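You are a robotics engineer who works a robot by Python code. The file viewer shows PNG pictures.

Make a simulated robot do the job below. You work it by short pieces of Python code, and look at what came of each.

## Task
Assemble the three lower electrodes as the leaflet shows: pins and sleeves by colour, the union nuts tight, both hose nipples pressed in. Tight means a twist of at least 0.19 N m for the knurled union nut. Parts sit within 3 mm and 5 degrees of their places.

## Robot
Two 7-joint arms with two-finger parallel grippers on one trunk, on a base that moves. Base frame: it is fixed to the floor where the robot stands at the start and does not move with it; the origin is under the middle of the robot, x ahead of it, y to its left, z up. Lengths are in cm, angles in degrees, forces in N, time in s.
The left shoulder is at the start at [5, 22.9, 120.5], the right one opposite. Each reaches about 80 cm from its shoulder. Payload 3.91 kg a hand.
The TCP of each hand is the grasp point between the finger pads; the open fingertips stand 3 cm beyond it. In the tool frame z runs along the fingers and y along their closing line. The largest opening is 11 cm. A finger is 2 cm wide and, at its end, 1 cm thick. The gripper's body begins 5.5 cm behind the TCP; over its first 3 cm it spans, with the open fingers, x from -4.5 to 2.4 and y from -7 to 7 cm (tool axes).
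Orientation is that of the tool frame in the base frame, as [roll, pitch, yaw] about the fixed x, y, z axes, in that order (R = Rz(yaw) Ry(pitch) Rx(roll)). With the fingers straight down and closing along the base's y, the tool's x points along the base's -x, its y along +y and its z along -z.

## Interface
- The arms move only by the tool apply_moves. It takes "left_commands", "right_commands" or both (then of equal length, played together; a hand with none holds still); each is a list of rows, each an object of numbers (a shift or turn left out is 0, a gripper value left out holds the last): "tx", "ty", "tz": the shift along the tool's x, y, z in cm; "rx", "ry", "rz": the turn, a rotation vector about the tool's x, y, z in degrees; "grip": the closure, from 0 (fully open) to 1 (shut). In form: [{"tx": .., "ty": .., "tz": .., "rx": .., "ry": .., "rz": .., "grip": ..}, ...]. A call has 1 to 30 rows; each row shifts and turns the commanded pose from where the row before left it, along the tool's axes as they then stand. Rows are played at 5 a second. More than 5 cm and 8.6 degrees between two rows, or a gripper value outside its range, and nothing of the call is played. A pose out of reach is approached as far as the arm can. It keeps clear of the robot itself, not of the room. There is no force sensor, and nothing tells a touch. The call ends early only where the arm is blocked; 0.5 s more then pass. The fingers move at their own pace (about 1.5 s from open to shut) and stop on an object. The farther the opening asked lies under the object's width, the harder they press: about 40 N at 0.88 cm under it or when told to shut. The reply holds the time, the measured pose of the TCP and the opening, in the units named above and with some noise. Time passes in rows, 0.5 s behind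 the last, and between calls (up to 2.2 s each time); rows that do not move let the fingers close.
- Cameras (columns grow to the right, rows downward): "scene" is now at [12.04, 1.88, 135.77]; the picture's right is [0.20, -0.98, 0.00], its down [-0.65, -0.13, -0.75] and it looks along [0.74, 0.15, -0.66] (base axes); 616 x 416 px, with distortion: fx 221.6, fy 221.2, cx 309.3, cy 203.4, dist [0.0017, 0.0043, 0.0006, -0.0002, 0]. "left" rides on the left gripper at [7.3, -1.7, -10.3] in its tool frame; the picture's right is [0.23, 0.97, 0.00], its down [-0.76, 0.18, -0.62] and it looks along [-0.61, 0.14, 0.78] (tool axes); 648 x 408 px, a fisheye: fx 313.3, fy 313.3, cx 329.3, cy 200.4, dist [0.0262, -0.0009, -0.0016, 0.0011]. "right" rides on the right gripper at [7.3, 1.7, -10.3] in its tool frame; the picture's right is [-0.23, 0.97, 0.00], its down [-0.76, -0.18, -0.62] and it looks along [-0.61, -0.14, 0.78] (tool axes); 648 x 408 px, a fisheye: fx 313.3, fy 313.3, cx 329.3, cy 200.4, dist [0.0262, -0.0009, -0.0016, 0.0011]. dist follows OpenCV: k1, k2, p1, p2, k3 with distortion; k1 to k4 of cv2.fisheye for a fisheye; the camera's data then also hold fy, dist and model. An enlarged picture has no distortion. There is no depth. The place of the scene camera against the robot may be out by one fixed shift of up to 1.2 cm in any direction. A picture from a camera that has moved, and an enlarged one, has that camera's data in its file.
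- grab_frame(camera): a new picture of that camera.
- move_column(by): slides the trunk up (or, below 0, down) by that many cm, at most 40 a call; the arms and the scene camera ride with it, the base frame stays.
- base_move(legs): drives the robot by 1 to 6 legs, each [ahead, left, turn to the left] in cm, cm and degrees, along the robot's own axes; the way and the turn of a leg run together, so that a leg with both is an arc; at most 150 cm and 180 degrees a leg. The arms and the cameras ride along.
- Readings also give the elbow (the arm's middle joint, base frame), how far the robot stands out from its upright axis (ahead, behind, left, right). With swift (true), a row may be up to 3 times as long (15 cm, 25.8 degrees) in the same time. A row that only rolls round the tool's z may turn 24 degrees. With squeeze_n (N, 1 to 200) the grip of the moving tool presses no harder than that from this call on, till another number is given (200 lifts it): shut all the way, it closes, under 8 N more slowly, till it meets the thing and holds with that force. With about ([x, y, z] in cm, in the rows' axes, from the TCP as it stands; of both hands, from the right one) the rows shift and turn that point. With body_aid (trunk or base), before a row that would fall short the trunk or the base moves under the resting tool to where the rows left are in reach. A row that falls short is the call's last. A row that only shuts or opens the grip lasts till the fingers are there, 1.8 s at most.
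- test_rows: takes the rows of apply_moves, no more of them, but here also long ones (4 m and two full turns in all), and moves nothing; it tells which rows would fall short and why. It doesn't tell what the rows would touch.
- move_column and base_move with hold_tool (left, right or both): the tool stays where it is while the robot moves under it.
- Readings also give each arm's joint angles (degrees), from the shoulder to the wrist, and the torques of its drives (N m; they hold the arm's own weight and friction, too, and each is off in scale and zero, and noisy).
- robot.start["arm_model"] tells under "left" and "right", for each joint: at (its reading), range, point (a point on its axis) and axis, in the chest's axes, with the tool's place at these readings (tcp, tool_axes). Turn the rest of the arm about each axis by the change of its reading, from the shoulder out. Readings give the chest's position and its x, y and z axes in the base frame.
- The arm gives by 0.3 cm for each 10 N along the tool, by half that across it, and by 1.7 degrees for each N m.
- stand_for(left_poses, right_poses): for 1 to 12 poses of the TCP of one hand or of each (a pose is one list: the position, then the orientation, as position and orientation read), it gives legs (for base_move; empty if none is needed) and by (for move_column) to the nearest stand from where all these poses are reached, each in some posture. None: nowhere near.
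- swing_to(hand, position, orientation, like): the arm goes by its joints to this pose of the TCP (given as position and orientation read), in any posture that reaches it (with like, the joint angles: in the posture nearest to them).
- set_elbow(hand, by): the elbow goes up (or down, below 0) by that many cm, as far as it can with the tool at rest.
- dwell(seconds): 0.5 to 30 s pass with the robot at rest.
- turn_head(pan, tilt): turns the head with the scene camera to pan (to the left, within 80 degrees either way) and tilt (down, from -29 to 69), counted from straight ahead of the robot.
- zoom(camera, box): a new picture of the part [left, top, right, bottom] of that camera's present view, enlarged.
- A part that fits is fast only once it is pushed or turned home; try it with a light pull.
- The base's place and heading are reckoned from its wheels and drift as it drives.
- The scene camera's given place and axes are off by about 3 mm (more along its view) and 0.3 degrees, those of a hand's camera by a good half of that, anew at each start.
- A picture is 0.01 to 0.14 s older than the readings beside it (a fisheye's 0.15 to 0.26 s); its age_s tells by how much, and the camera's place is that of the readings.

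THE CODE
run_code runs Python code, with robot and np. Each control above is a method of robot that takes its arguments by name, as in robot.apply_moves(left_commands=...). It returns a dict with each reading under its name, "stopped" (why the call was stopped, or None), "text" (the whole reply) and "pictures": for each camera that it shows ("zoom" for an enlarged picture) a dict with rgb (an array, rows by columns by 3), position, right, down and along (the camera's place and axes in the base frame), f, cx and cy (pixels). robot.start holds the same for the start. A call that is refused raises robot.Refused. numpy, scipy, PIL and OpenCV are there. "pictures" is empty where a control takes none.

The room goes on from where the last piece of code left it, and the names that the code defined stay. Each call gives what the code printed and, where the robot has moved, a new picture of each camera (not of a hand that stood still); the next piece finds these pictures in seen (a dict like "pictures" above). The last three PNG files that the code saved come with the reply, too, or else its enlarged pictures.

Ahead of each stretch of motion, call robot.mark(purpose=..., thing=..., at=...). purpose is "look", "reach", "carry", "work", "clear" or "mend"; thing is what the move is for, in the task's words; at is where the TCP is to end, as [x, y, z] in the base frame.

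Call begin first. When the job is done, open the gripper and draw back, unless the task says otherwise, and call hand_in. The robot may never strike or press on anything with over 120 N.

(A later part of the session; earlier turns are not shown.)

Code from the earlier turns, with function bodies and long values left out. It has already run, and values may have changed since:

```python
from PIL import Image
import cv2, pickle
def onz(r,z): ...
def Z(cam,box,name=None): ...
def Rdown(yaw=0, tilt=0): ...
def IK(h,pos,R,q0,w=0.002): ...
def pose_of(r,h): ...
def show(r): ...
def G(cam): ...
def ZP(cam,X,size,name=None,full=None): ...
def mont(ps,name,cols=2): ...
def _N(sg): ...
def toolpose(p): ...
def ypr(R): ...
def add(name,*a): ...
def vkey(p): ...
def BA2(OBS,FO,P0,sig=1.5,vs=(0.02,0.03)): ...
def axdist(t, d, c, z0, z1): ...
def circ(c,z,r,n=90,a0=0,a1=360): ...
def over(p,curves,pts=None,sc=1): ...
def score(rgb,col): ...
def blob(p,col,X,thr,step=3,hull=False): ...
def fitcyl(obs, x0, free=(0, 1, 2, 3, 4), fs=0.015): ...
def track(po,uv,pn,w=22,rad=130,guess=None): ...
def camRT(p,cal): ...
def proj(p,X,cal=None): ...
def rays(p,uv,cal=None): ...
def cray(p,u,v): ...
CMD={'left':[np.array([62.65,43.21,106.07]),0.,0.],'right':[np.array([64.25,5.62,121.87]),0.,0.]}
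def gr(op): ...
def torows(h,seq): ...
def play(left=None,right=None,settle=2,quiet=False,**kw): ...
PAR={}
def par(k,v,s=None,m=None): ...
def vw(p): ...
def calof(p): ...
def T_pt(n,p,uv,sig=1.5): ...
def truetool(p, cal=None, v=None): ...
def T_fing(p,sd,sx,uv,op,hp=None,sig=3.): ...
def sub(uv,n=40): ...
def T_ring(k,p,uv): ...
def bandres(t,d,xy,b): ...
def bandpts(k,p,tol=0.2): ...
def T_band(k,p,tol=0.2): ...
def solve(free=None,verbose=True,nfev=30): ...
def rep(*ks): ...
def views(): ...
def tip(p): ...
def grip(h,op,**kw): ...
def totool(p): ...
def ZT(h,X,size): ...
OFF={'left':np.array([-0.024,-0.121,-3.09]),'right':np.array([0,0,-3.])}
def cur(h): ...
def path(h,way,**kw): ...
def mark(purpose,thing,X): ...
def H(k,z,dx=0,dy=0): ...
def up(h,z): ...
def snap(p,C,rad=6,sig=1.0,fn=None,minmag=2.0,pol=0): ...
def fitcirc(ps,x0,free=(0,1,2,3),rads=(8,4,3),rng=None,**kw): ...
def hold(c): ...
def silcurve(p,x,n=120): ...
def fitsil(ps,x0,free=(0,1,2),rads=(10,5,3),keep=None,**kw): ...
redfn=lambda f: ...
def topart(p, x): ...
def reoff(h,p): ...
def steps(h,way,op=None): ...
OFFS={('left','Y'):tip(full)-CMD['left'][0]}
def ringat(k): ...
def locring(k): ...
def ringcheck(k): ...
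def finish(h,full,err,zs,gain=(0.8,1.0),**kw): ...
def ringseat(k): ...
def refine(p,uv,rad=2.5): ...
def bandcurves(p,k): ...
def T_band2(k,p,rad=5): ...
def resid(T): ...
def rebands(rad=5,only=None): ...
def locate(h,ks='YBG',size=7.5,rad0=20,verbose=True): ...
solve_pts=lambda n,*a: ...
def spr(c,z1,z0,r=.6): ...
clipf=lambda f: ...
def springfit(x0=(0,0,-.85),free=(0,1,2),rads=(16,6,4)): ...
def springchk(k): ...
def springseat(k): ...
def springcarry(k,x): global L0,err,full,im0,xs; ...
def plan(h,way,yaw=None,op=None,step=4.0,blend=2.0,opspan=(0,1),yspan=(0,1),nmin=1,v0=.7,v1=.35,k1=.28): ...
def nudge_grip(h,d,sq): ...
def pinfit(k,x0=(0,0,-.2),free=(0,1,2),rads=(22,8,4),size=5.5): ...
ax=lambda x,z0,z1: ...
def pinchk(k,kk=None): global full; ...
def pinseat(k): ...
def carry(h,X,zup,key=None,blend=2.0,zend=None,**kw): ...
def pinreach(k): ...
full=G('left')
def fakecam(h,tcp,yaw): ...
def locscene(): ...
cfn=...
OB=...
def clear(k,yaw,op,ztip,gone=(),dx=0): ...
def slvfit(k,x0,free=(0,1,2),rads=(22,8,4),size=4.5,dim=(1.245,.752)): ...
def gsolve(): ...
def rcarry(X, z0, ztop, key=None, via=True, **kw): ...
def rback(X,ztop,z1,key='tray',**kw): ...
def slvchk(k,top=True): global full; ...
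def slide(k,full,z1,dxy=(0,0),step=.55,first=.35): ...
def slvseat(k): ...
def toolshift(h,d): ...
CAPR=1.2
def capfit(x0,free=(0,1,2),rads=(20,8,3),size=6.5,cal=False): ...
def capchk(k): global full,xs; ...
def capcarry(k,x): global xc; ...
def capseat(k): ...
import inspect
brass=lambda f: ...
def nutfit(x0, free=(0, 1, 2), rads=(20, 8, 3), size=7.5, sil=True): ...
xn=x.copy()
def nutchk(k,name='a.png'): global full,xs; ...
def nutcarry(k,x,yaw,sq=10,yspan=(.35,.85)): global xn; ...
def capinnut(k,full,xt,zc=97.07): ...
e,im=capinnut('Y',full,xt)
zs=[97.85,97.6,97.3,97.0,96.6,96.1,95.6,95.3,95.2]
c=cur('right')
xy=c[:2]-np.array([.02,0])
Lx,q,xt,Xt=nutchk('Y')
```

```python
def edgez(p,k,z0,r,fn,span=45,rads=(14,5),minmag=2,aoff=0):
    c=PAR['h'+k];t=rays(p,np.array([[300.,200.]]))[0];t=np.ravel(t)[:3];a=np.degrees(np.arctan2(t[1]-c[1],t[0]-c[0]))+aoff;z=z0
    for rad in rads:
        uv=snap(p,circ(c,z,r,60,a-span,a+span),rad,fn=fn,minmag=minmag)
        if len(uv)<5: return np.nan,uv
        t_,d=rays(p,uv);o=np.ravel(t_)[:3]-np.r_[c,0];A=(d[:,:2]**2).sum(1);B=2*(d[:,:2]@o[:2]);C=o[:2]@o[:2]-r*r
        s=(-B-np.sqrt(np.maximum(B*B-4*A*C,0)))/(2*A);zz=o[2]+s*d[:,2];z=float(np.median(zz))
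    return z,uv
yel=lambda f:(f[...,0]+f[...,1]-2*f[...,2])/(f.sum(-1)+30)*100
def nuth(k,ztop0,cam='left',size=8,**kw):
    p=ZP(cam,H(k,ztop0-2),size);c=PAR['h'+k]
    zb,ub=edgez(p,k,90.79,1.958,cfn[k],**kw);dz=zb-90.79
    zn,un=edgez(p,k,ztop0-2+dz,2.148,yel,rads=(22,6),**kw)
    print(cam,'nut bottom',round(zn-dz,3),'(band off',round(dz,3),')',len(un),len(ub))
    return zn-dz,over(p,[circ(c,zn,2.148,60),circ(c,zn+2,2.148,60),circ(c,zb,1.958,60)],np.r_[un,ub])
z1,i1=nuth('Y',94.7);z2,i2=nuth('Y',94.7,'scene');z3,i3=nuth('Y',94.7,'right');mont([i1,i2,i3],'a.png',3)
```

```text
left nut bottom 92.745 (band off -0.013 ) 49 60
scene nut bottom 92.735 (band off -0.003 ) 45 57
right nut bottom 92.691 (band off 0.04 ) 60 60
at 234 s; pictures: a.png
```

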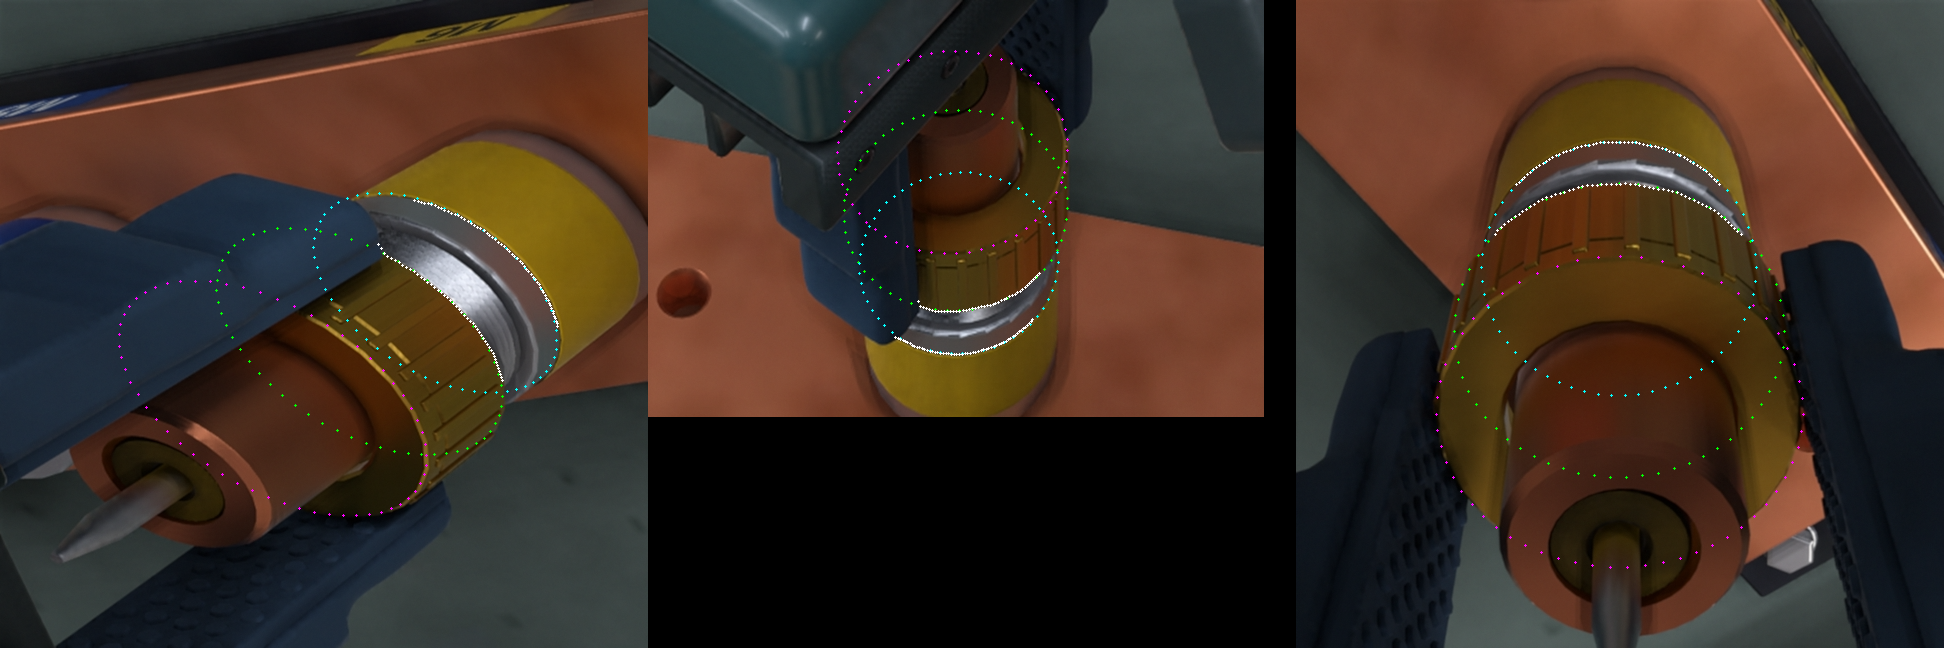

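```python
def turn(y1,dz=0,step=8.4,first=None,settle=1,dxy=(0,0),**kw):
    p,y,g=CMD['right'];n=int(np.ceil(abs(y1-y)/step-1e-9));ys=np.linspace(y,y1,n+1)[1:]
    seq=[(p+np.array([dxy[0],dxy[1],dz])*(i+1)/n,yy,g) for i,yy in enumerate(ys)]
    return play(right=seq,settle=settle,**kw)
def gauge(k,zt):
    R=[nuth(k,zt,c) for c in ('left','scene','right')];mont([r[1] for r in R],'a.png',3);return [r[0] for r in R]
mark('work','union nut',cur('right')-[0,0,.08])
r=turn(-115,-.08,dxy=(-.01,-.03),settle=2)
full,ims=locate('right');zz=gauge('Y',94.65)
```

```text
right t 239.0 cmd [61.221 25.698 96.15 ] -115.0 read [61.42, 25.79, 96.05] [180.0, 0.0, 64.6] cam [61.229 25.875 96.031] [-0.01  0.11 -0.27] open 4.29 q [105.6, -7.7, -116.0, 88.4, -71.8, 63.5, 23.4] tq [11.78, 0.81, 6.36, -1.57, 0.08, -0.54, 0.06] chest [24.1, 15.77, 120.65]
tip [61.457 25.7   93.094] expected [61.474 25.721 92.947] diff [-0.018 -0.021  0.147] tilt [-0.08  0.07 -0.1 ] [('Y', 50, 0.002), ('B', 13, 0.041)]
left nut bottom 92.663 (band off 0.081 ) 49 60
scene nut bottom 92.651 (band off 0.075 ) 45 55
right nut bottom 92.619 (band off 0.062 ) 60 60
at 239 s; pictures: scene, right, a.png
```

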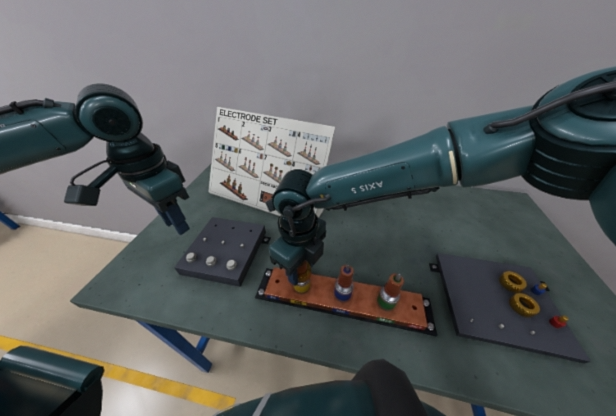

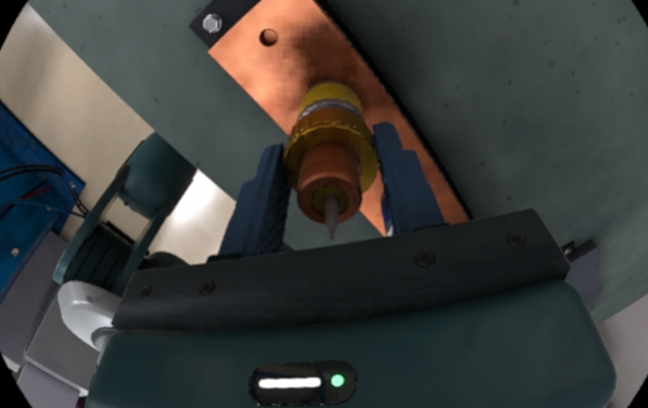

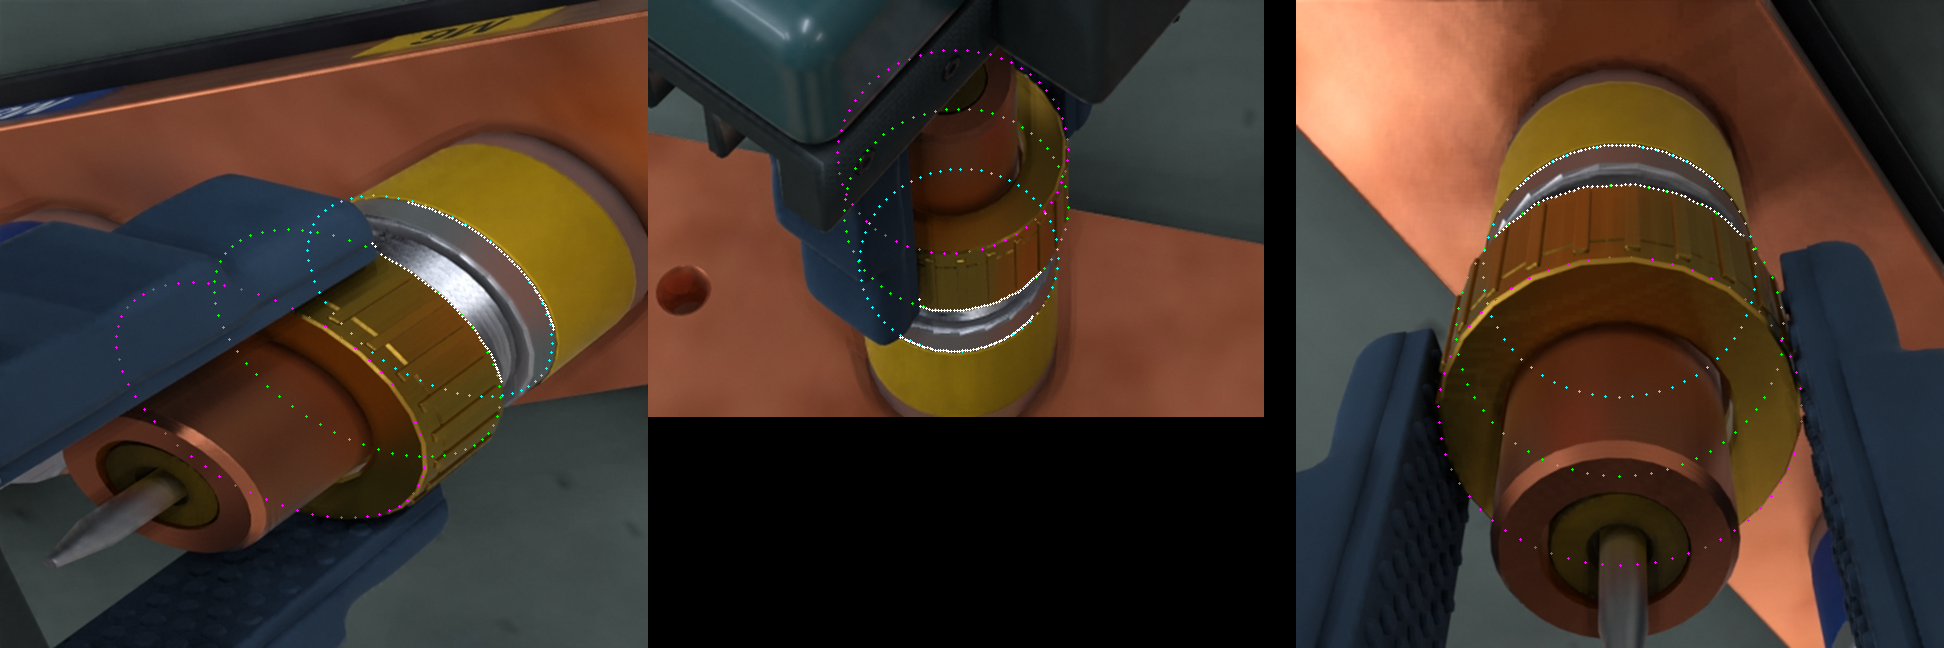

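```python
def rollseq(st,y1,step=23.5,ramp=(12,),ramp1=(12,)):
    p,y,g=st;s=np.sign(y1-y);tot=abs(y1-y)-sum(ramp)-sum(ramp1);n=max(1,int(np.ceil(tot/step-1e-9)))
    d=np.cumsum(list(ramp)+[tot/n]*n+list(ramp1));return [(p,y+s*a,g) for a in d]
r=play(right=rollseq(CMD['right'],-245),settle=1)
zz=gauge('Y',94.6)
p,y,g=CMD['right'];s=[(p,y,gr(5.2))]
s+=rollseq(s[-1],65)
r=play(right=s,settle=2)
full,ims=locate('right');zz=gauge('Y',94.6)
```

```text
right t 240.8 cmd [61.221 25.698 96.15 ] -245.0 read [61.44, 25.77, 96.08] [180.0, -0.1, -65.3] cam [61.257 25.764 95.981] [-0.07 -0.01 -0.33] open 4.29 q [113.7, -12.3, -124.3, 88.5, -60.1, 54.9, 149.0] tq [12.5, 2.59, 6.07, -2.72, 0.21, -0.61, 0.03] chest [24.04, 15.67, 120.47]
left nut bottom 92.617 (band off 0.063 ) 60 60
scene nut bottom 92.669 (band off -0.046 ) 19 49
right nut bottom 92.48 (band off 0.252 ) 40 30
right t 244.8 cmd [61.221 25.698 96.15 ] 65.0 read [61.45, 25.86, 96.05] [180.0, 0.0, -115.2] cam [61.25  25.773 95.907] [-0.02  0.02 -0.1 ] open 5.19 q [94.1, -3.7, -104.6, 88.3, -85.4, 75.3, -154.1] tq [12.46, 0.79, 6.68, -0.86, 0.06, 0.1, -0.05] chest [24.02, 15.88, 120.79]
tip [61.462 25.792 92.977] expected [61.474 25.721 92.947] diff [-0.012  0.071  0.029] tilt [-0.02 -0.05 -0.12] [('Y', 50, 0.003)]
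left nut bottom 92.608 (band off 0.058 ) 54 60
scene nut bottom 92.588 (band off 0.047 ) 54 57
right nut bottom 92.552 (band off 0.036 ) 60 60
at 245 s; pictures: scene, right, a.png
```

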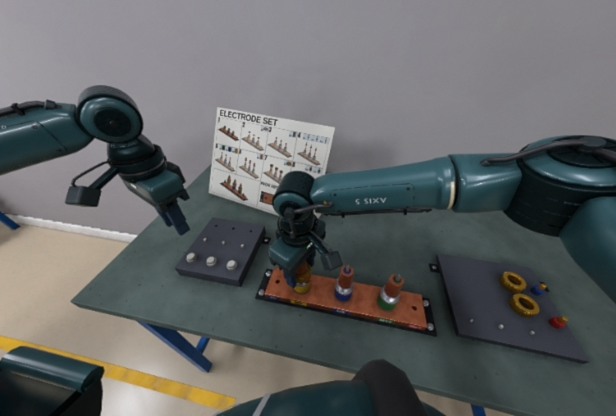

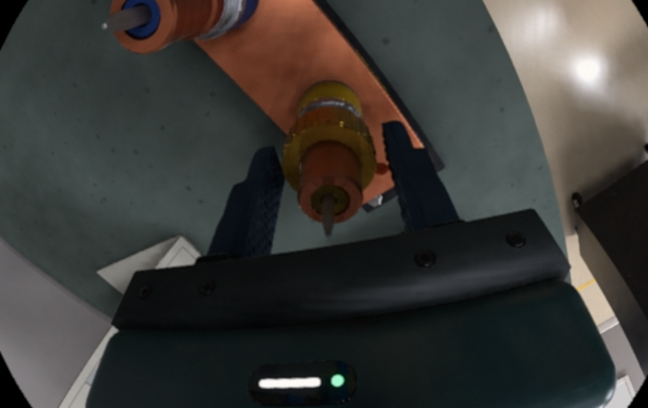

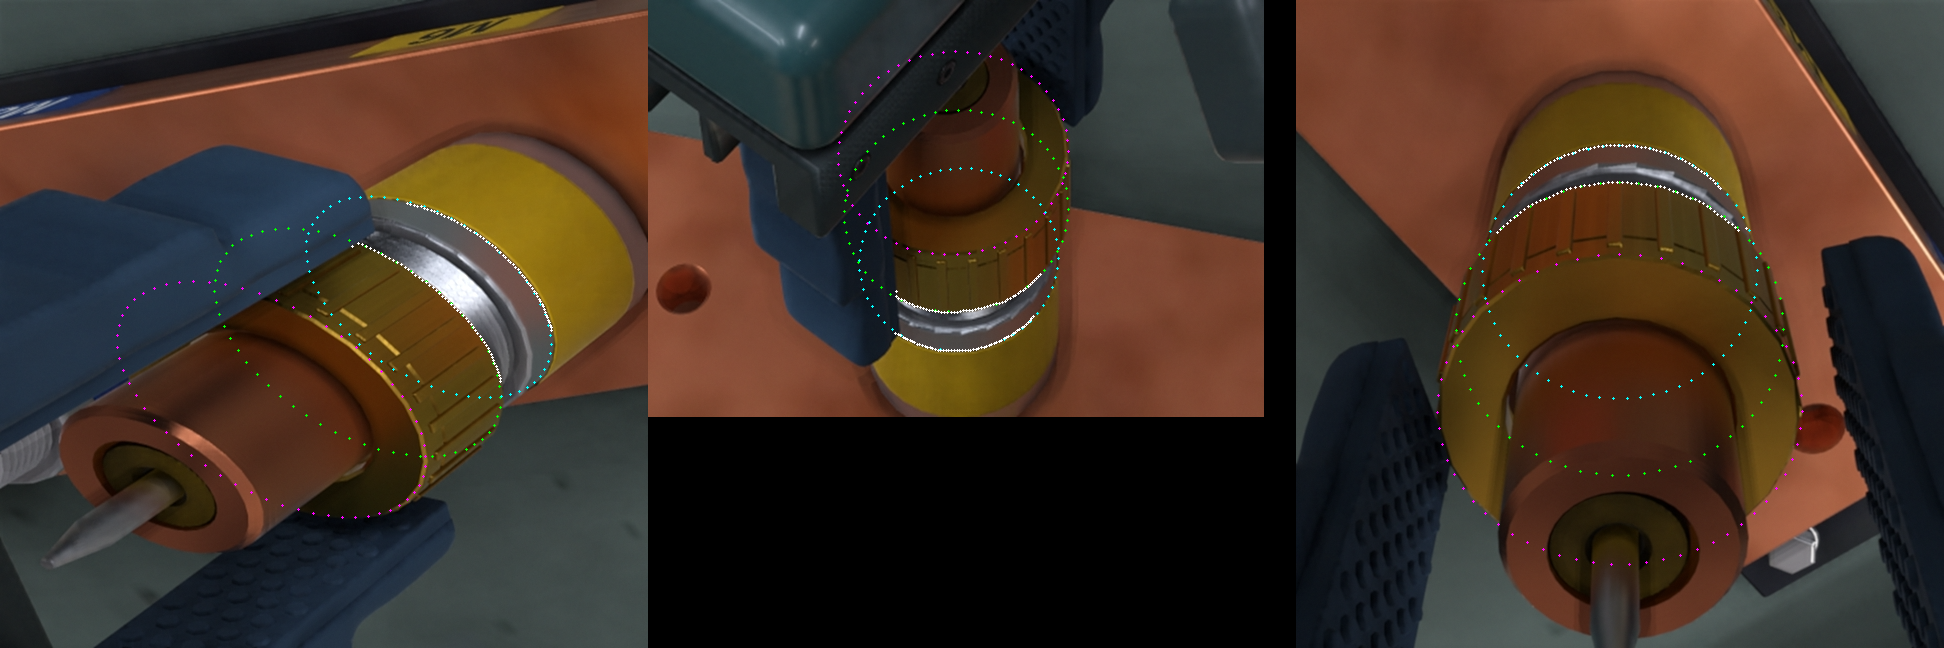

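```python
PITCH=.15;Y0,Y1=65,-245
def stroke(back=True,y1=None,dxy=(0,0),follow=True,sq=10,step=23.9,ramp1=(12,),dz0=0,y0=None):
    y1=Y1 if y1 is None else y1;y0=Y0 if y0 is None else y0
    p,y,g=CMD['right'];s=[]
    if back: s=[(p,y,gr(5.2))];s+=rollseq(s[-1],y0,step=23.9);y=y0;g=gr(5.2)
    if np.linalg.norm(np.r_[dxy,dz0])>1e-6: p=p+np.r_[dxy,dz0];s.append((p,y,g))
    s.append((p,y,1.0));t=rollseq(s[-1],y1,step=step,ramp1=ramp1)
    if follow: t=[(pp-[0,0,PITCH*(y-yy)/360],yy,gg) for pp,yy,gg in t]
    r=play(right=s+t,settle=0,quiet=True,squeeze_n=sq)
    print('t',r['clock'],'z',r['right_position'],'yaw',r['right_orientation'][2],'cmd',(CMD['right'][1]+180+180)%360-180,'open',r['right_opening'],'q7',r['right_joint angles'][6],'tq',r['right_joint torques'][3:]);return r
mark('work','union nut',cur('right')-[0,0,.26])
FOLLOW=True
try: r=stroke(back=False,dxy=(0,-.07),dz0=.02)
except robot.Refused as e:
    print('refused',e);FOLLOW=False
    r=stroke(back=False,dxy=(0,-.07),follow=False)
z,im=nuth('Y',94.47)
if z>92.4 and abs(r['right_joint torques'][6])<.12:
    r=stroke(follow=FOLLOW,dz0=0 if FOLLOW else -.13);z,im2=nuth('Y',94.34);mont([im,im2],'a.png',2)
```

```text
t 249.0 z [61.38, 25.78, 95.93] yaw -65.1 cmd -65.0 open 4.22 q7 150.0 tq [-2.19, 0.04, -0.1, 0.07]
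left nut bottom 92.49 (band off 0.095 ) 60 60
t 256.9 z [61.32, 25.79, 96.0] yaw -65.5 cmd -65.0 open 4.25 q7 150.3 tq [-2.18, 0.09, 0.12, 0.04]
left nut bottom 92.361 (band off 0.079 ) 60 60
at 257 s; pictures: scene, right, a.png
```

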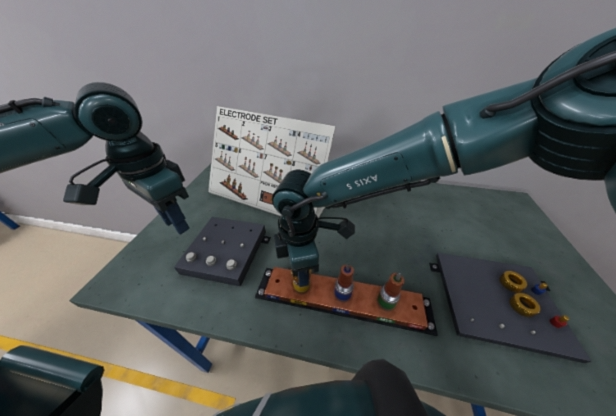

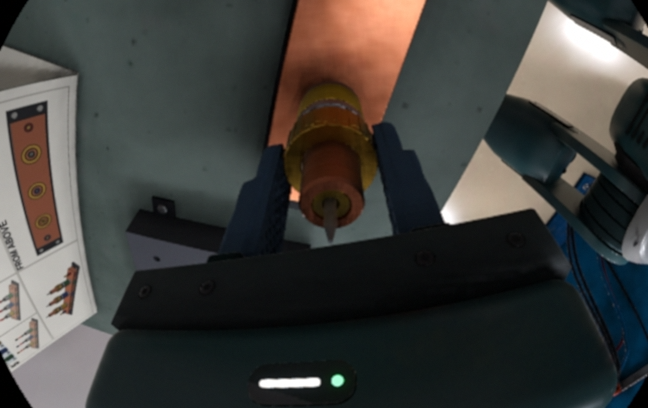

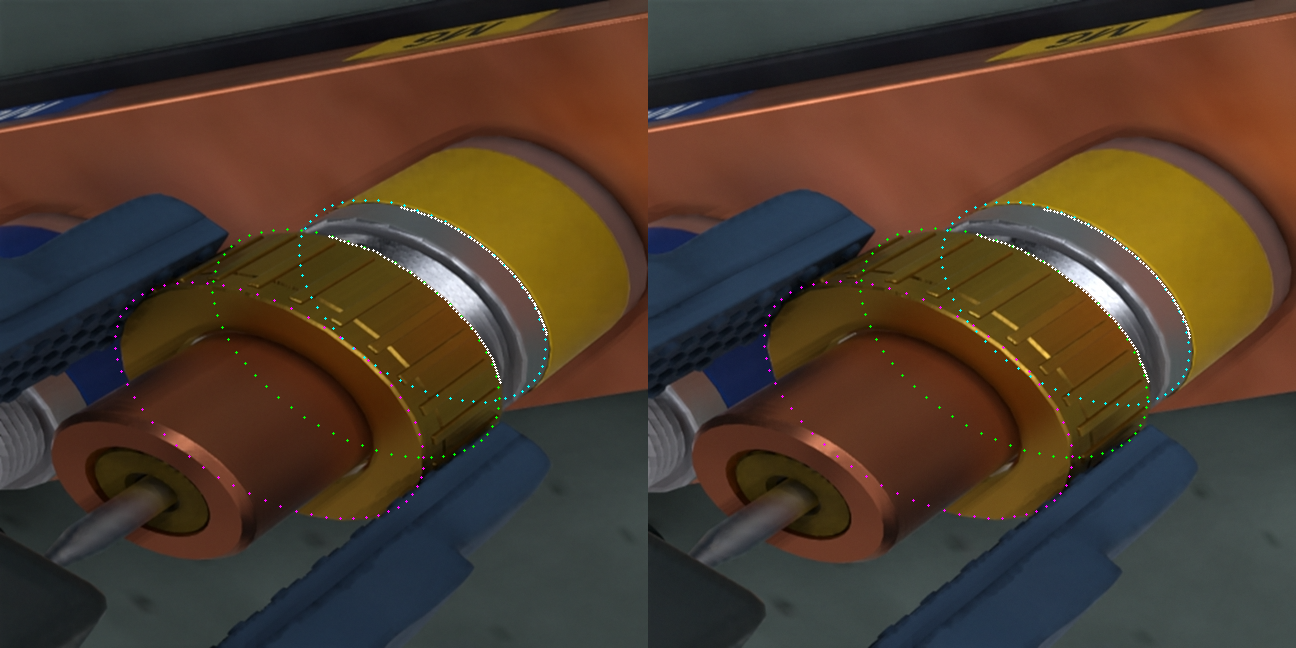

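```python
mark('work','union nut',cur('right')-[0,0,.26])
ims=[]
for i in range(2):
    z0=z;r=stroke();z,im=nuth('Y',z0+2-.13);ims.append(im)
    if z0-z<.1 or abs(r['right_joint torques'][6])>.13: break
mont(ims,'a.png',2)
```

```text
t 264.5 z [61.44, 25.83, 95.66] yaw -65.2 cmd -65.0 open 4.3 q7 150.5 tq [-0.8, 0.59, 0.1, 0.05]
left nut bottom 92.231 (band off 0.082 ) 60 60
t 272.4 z [61.45, 25.85, 95.6] yaw -65.1 cmd -65.0 open 4.24 q7 150.7 tq [-2.22, -0.14, 0.17, 0.14]
left nut bottom 92.143 (band off 0.094 ) 60 60
at 272 s; pictures: scene, a.png
```

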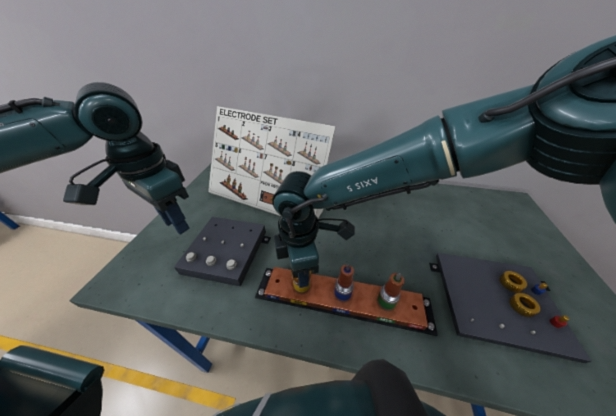

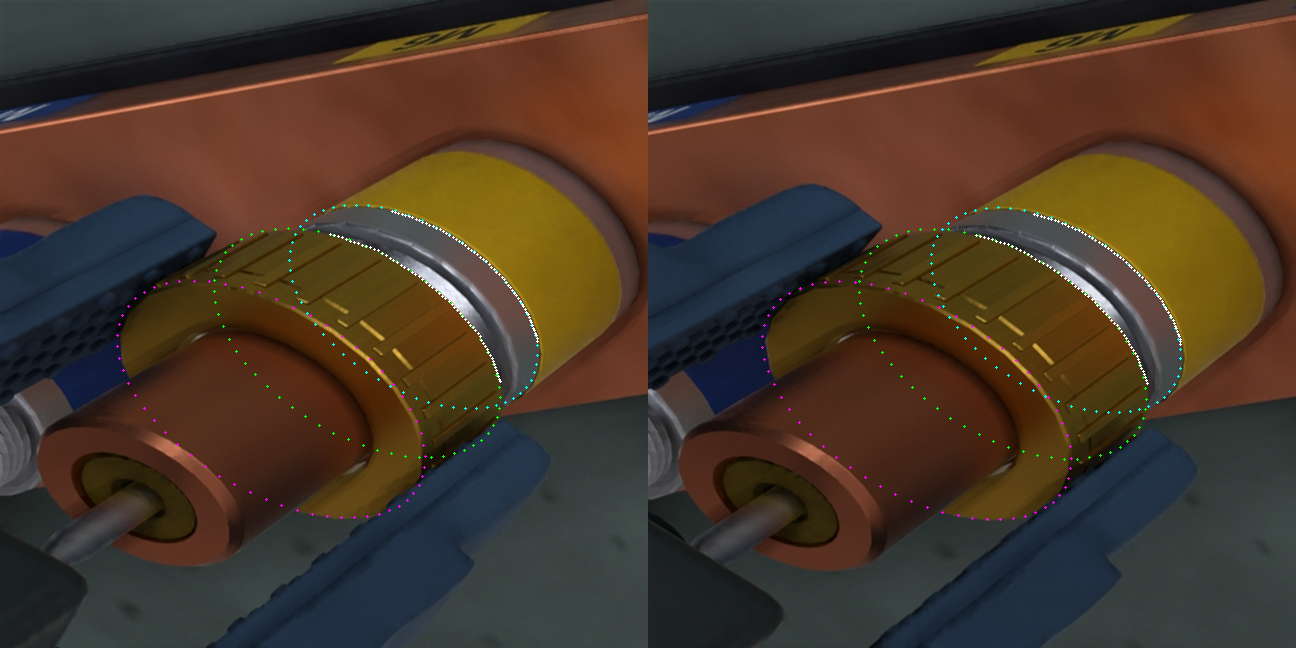

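```python
def tq(n=2):
    v=[robot.dwell(seconds=.5) for i in range(n)];a=[r['right_joint torques'][6] for r in v]
    print('tq7',a,'mean',round(float(np.mean(a)),3),'yaw',[r['right_orientation'][2] for r in v],'open',v[-1]['right_opening']);return float(np.mean(a))
def ribs(k='Y'):
    return ZT('right',[0,0,1.0],6.5),ZP('left',H(k,93.3),6.5)
a0,b0=ribs()
mark('work','union nut',cur('right'))
p,y,g=CMD['right']
r=play(right=[(p,y,1.0),(p,y-3,1.0),(p,y-6,1.0),(p,y-9,1.0),(p,y-12,1.0)],settle=0,squeeze_n=25)
tq(2)
a1,b1=ribs();z,im=nuth('Y',94.14);mont([a0,a1,b0,b1],'a.png',2)
```

```text
right t 273.9 cmd [61.221 25.628 95.653] -257.0 read [61.47, 25.8, 95.6] [179.9, 0.3, -75.8] cam [61.398 25.708 95.477] [0.21 0.01 1.26] open 4.2 q [111.2, -11.0, -122.6, 88.5, -63.6, 56.4, 160.8] tq [11.5, 3.19, 4.53, -2.23, 0.45, 0.09, 0.65] chest [24.04, 15.79, 120.38]
tq7 [0.67, 0.64] mean 0.655 yaw [-75.8, -75.8] open 4.18
left nut bottom 92.144 (band off 0.079 ) 60 60
at 275 s; pictures: scene, right, a.png
```

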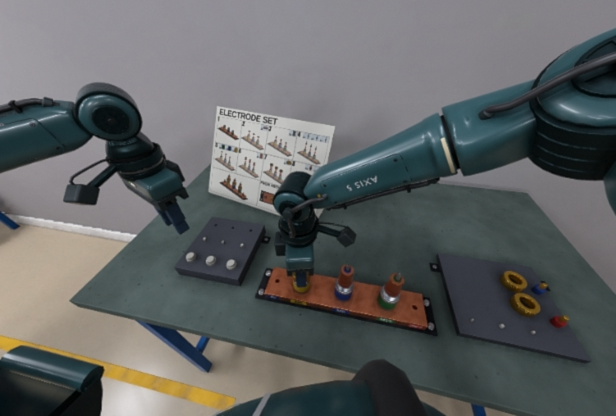

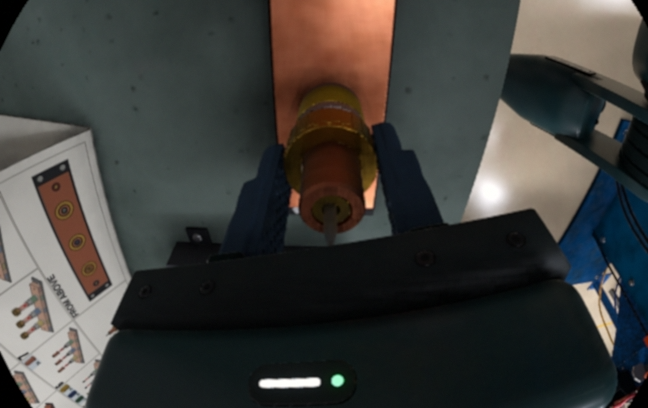

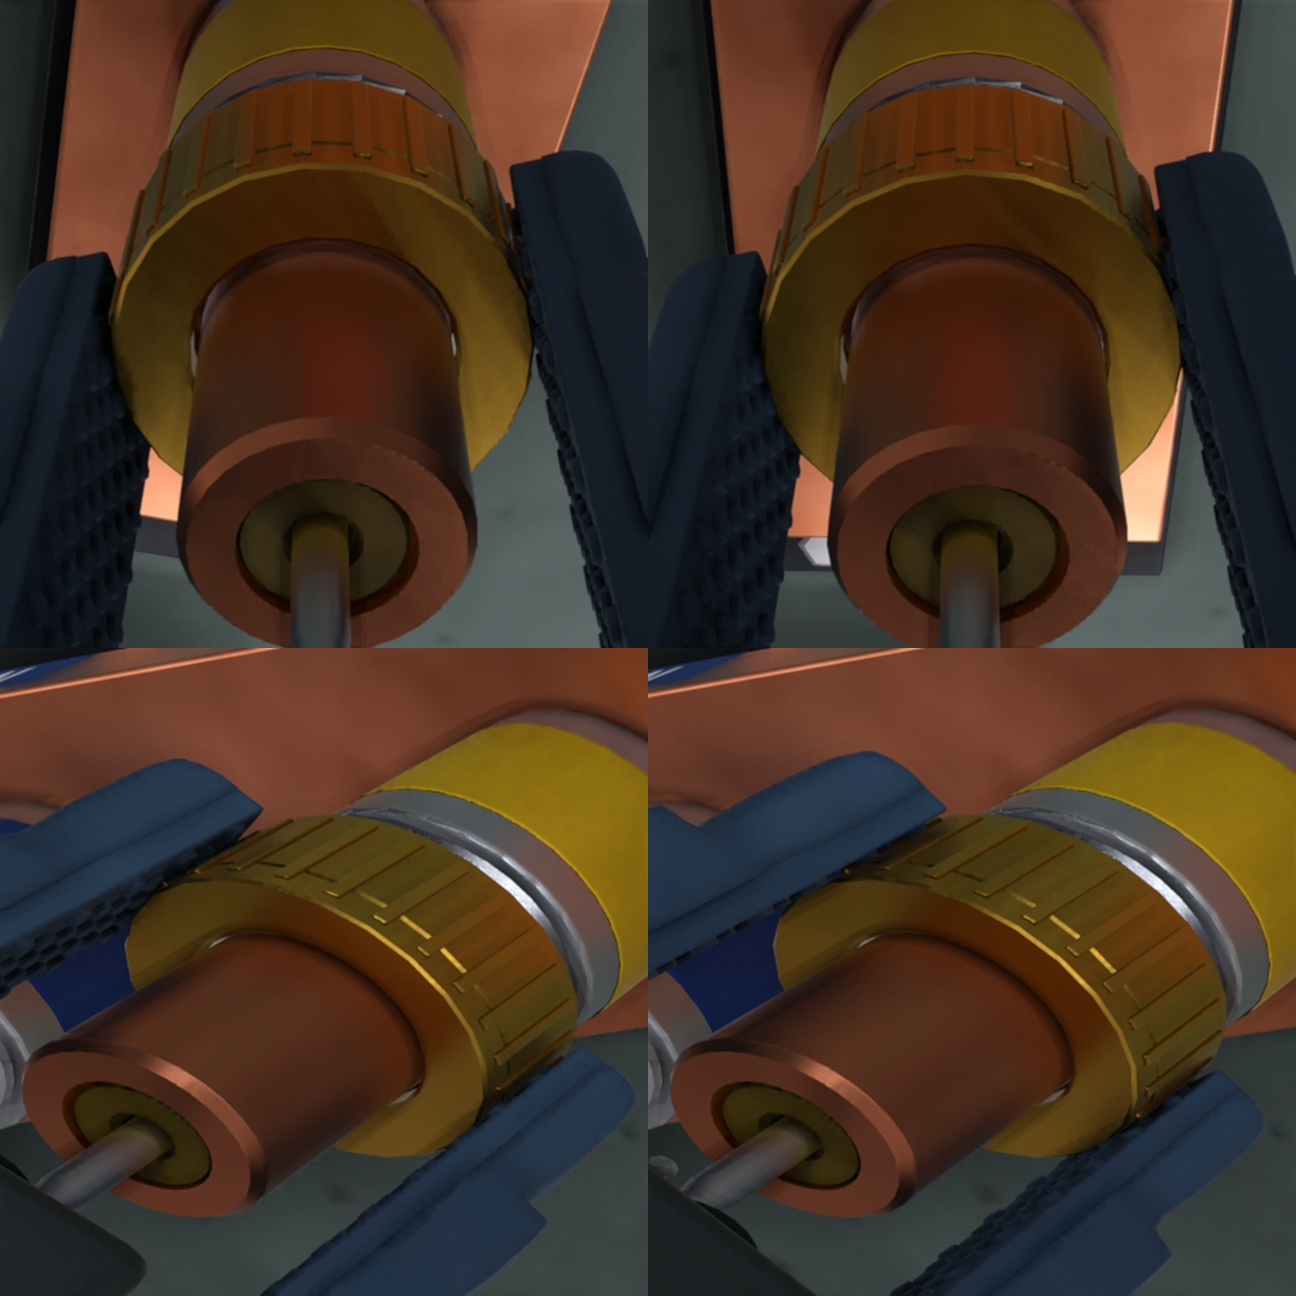

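```python
a=Z('scene',[222,173,246,197]);b=ZP('scene',H('Y',93.3),14)
pr=G('right');pl=G('left')
Image.fromarray(np.hstack([pr['rgb'],pl['rgb']])).save('b.png')
mont([a,b],'a.png',2)
```

```text
at 275 s; pictures: b.png, a.png
```

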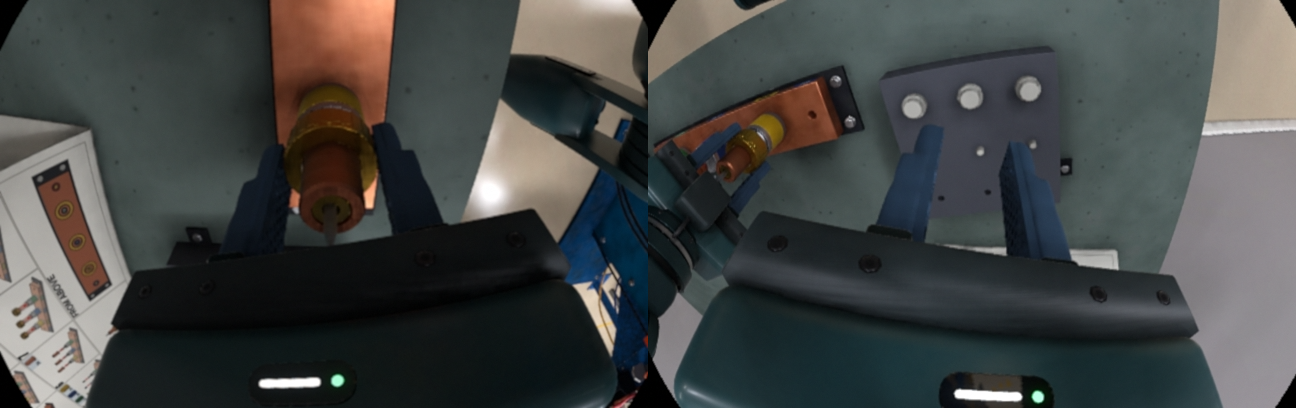

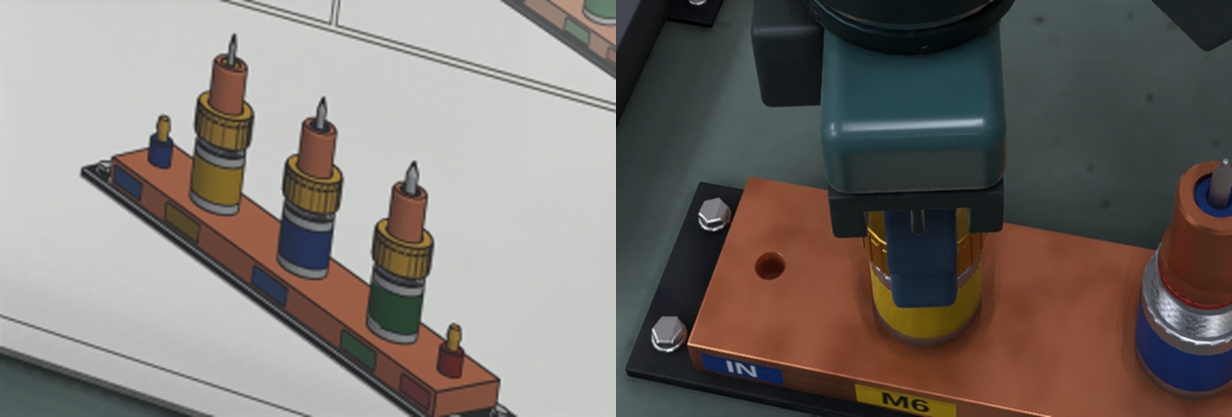

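```python
im=a['rgb'][80:300,260:450];im=cv2.resize(im,None,fx=6,fy=6,interpolation=cv2.INTER_CUBIC)
Image.fromarray(im).save('a.png');print(a['rgb'].shape)
```

```text
(417, 616, 3)
at 275 s; pictures: a.png
```

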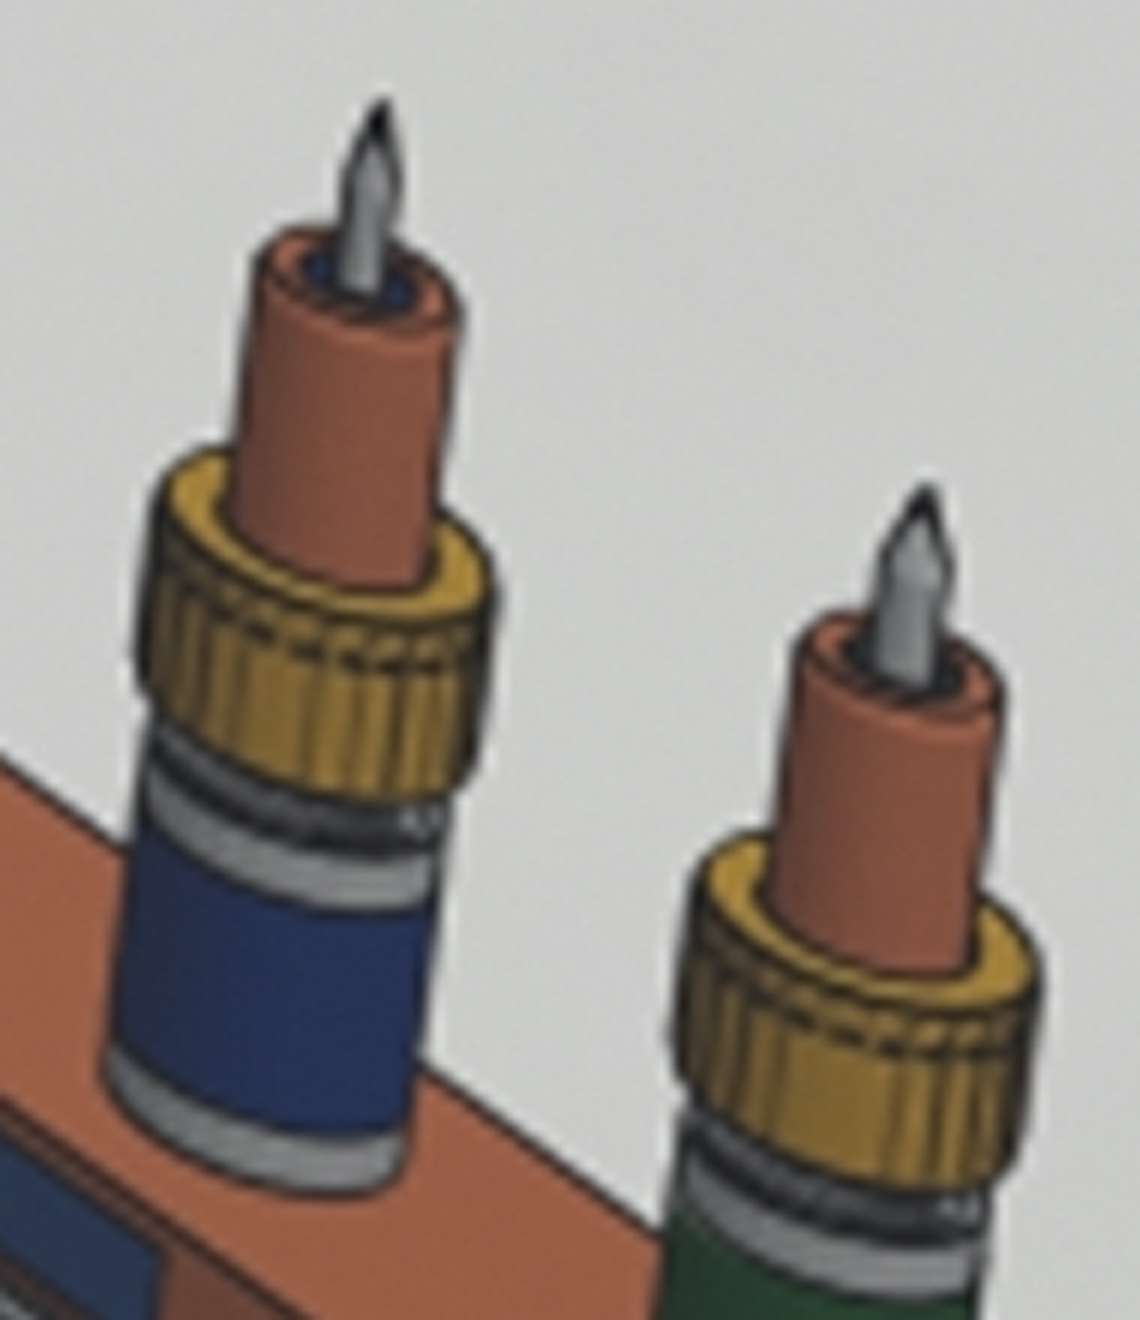

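```python
src=inspect.getsource(plan).replace('k1=.28):','k1=.28,ymax=7.5):').replace('7.5/abs','ymax/abs');exec(src)
gone=['slG','slB','slY','capA','capB','capC','nutA']
for yw in (0,-10,-20,-30,-40): print(yw,clear('nutC',yw,5.4,87.0,gone))
OFF['right']=np.array([61.462,25.792,92.977])-np.array([61.221,25.698,96.15]);OFFS['right','Ynut']=OFF['right'].copy();print(OFF,OFFS['right','Y'])
mark('clear','union nut',up('right',101.7))
p,y,g=CMD['right'];CMD0=list(CMD['right'])
r=play(right=[(p,y,gr(5.4))],settle=0,quiet=True)
z,im0=nuth('Y',94.14)
X=np.r_[OB['nutC'][:2],87.12]+[-.02,0,0];mark('reach','union nut',X)
seq=rback(X,101.9,93,yaw=-20,yspan=(.03,.8),ymax=16)
print(len(seq))
try: play(right=seq)
except robot.Refused as e: print('refused',e)
else:
    Lx,q,x,im=nutfit((0,0,1.5));mont([im,ZP('scene',X+[0,0,1],10),im0],'a.png',3)
```

```text
0 (0.54, 'nipR')
-10 (0.14, 'nipR')
-20 (0.22, 'nipR')
-30 (0.22, 'nipR')
-40 (0.14, 'nipR')
{'left': array([-0.107, -0.027, -3.018]), 'right': array([ 0.241,  0.094, -3.173])} [ 0.171  0.088 -3.138]
left nut bottom 92.15 (band off 0.07 ) 60 60
27
refused row 3 steps farther than a row can; nothing moved
at 276 s; pictures: scene, right, 1064_zoom.png
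```

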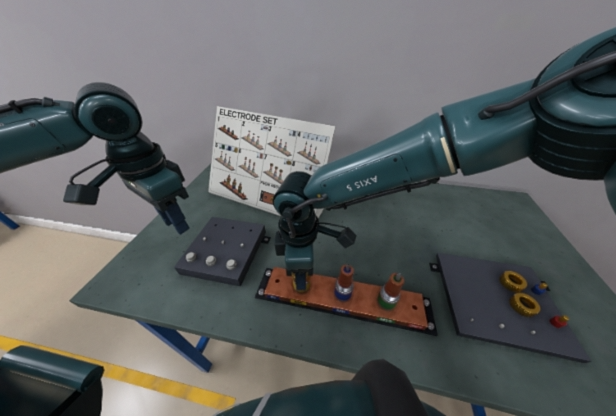

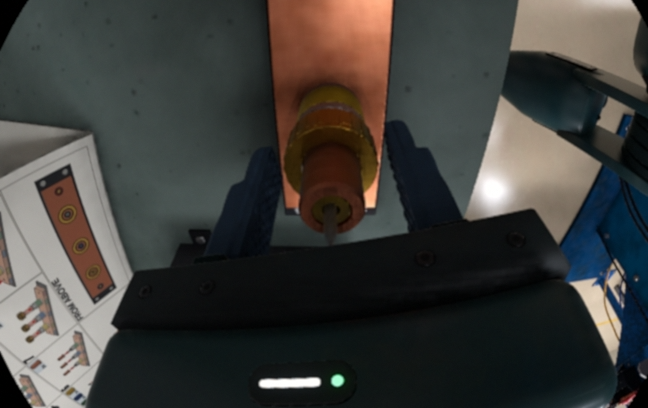

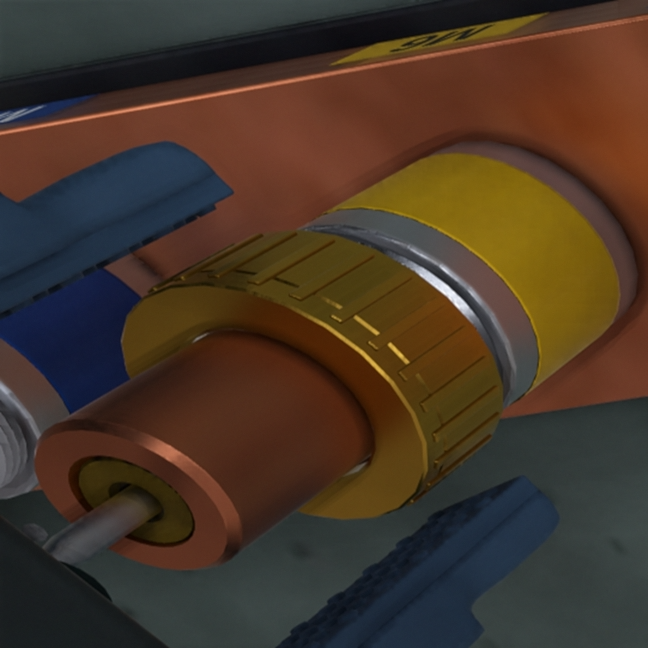

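```python
for yw in (-135,-140,-145,-150): print(yw,clear('nutC',yw,5.4,87.0,gone))
OFF['right']=OFFS['right','Ynut'].copy()
X=np.r_[OB['nutC'][:2],87.12]+[-.02,0,0];mark('reach','union nut',X)
seq=rback(X,101.9,93,yaw=-143,yspan=(.1,.88),ymax=8)
print(len(seq),max(abs(r['rz']) for r in torows('right',seq)))
play(right=seq)
Lx,q,x,im=nutfit((0,0,1.5));mont([im,ZP('scene',X+[0,0,1],10),ZP('scene',H('Y',93),10)],'a.png',3)
```

```text
-135 (0.64, 'nutB')
-140 (0.96, 'nutB')
-145 (1.27, 'nutB')
-150 (1.46, 'nipB')
26 7.7805608435978115
right t 281.2 cmd [ 66.911 -22.308  90.14 ] -143.0 read [67.04, -22.11, 90.13] [-179.8, 0.1, 36.9] cam [ 66.787 -22.238  90.047] [0.03 0.24 0.11] open 5.37 q [100.4, 66.4, -123.9, 99.5, -89.5, 65.6, -5.4] tq [10.02, -1.14, 6.01, 0.36, -0.04, -0.03, 0.01] chest [24.03, 15.88, 120.12]
nut top in hand [ 0.078 -0.016  1.45 ] 0.0047 72 110
at 281 s; pictures: scene, right, a.png
```

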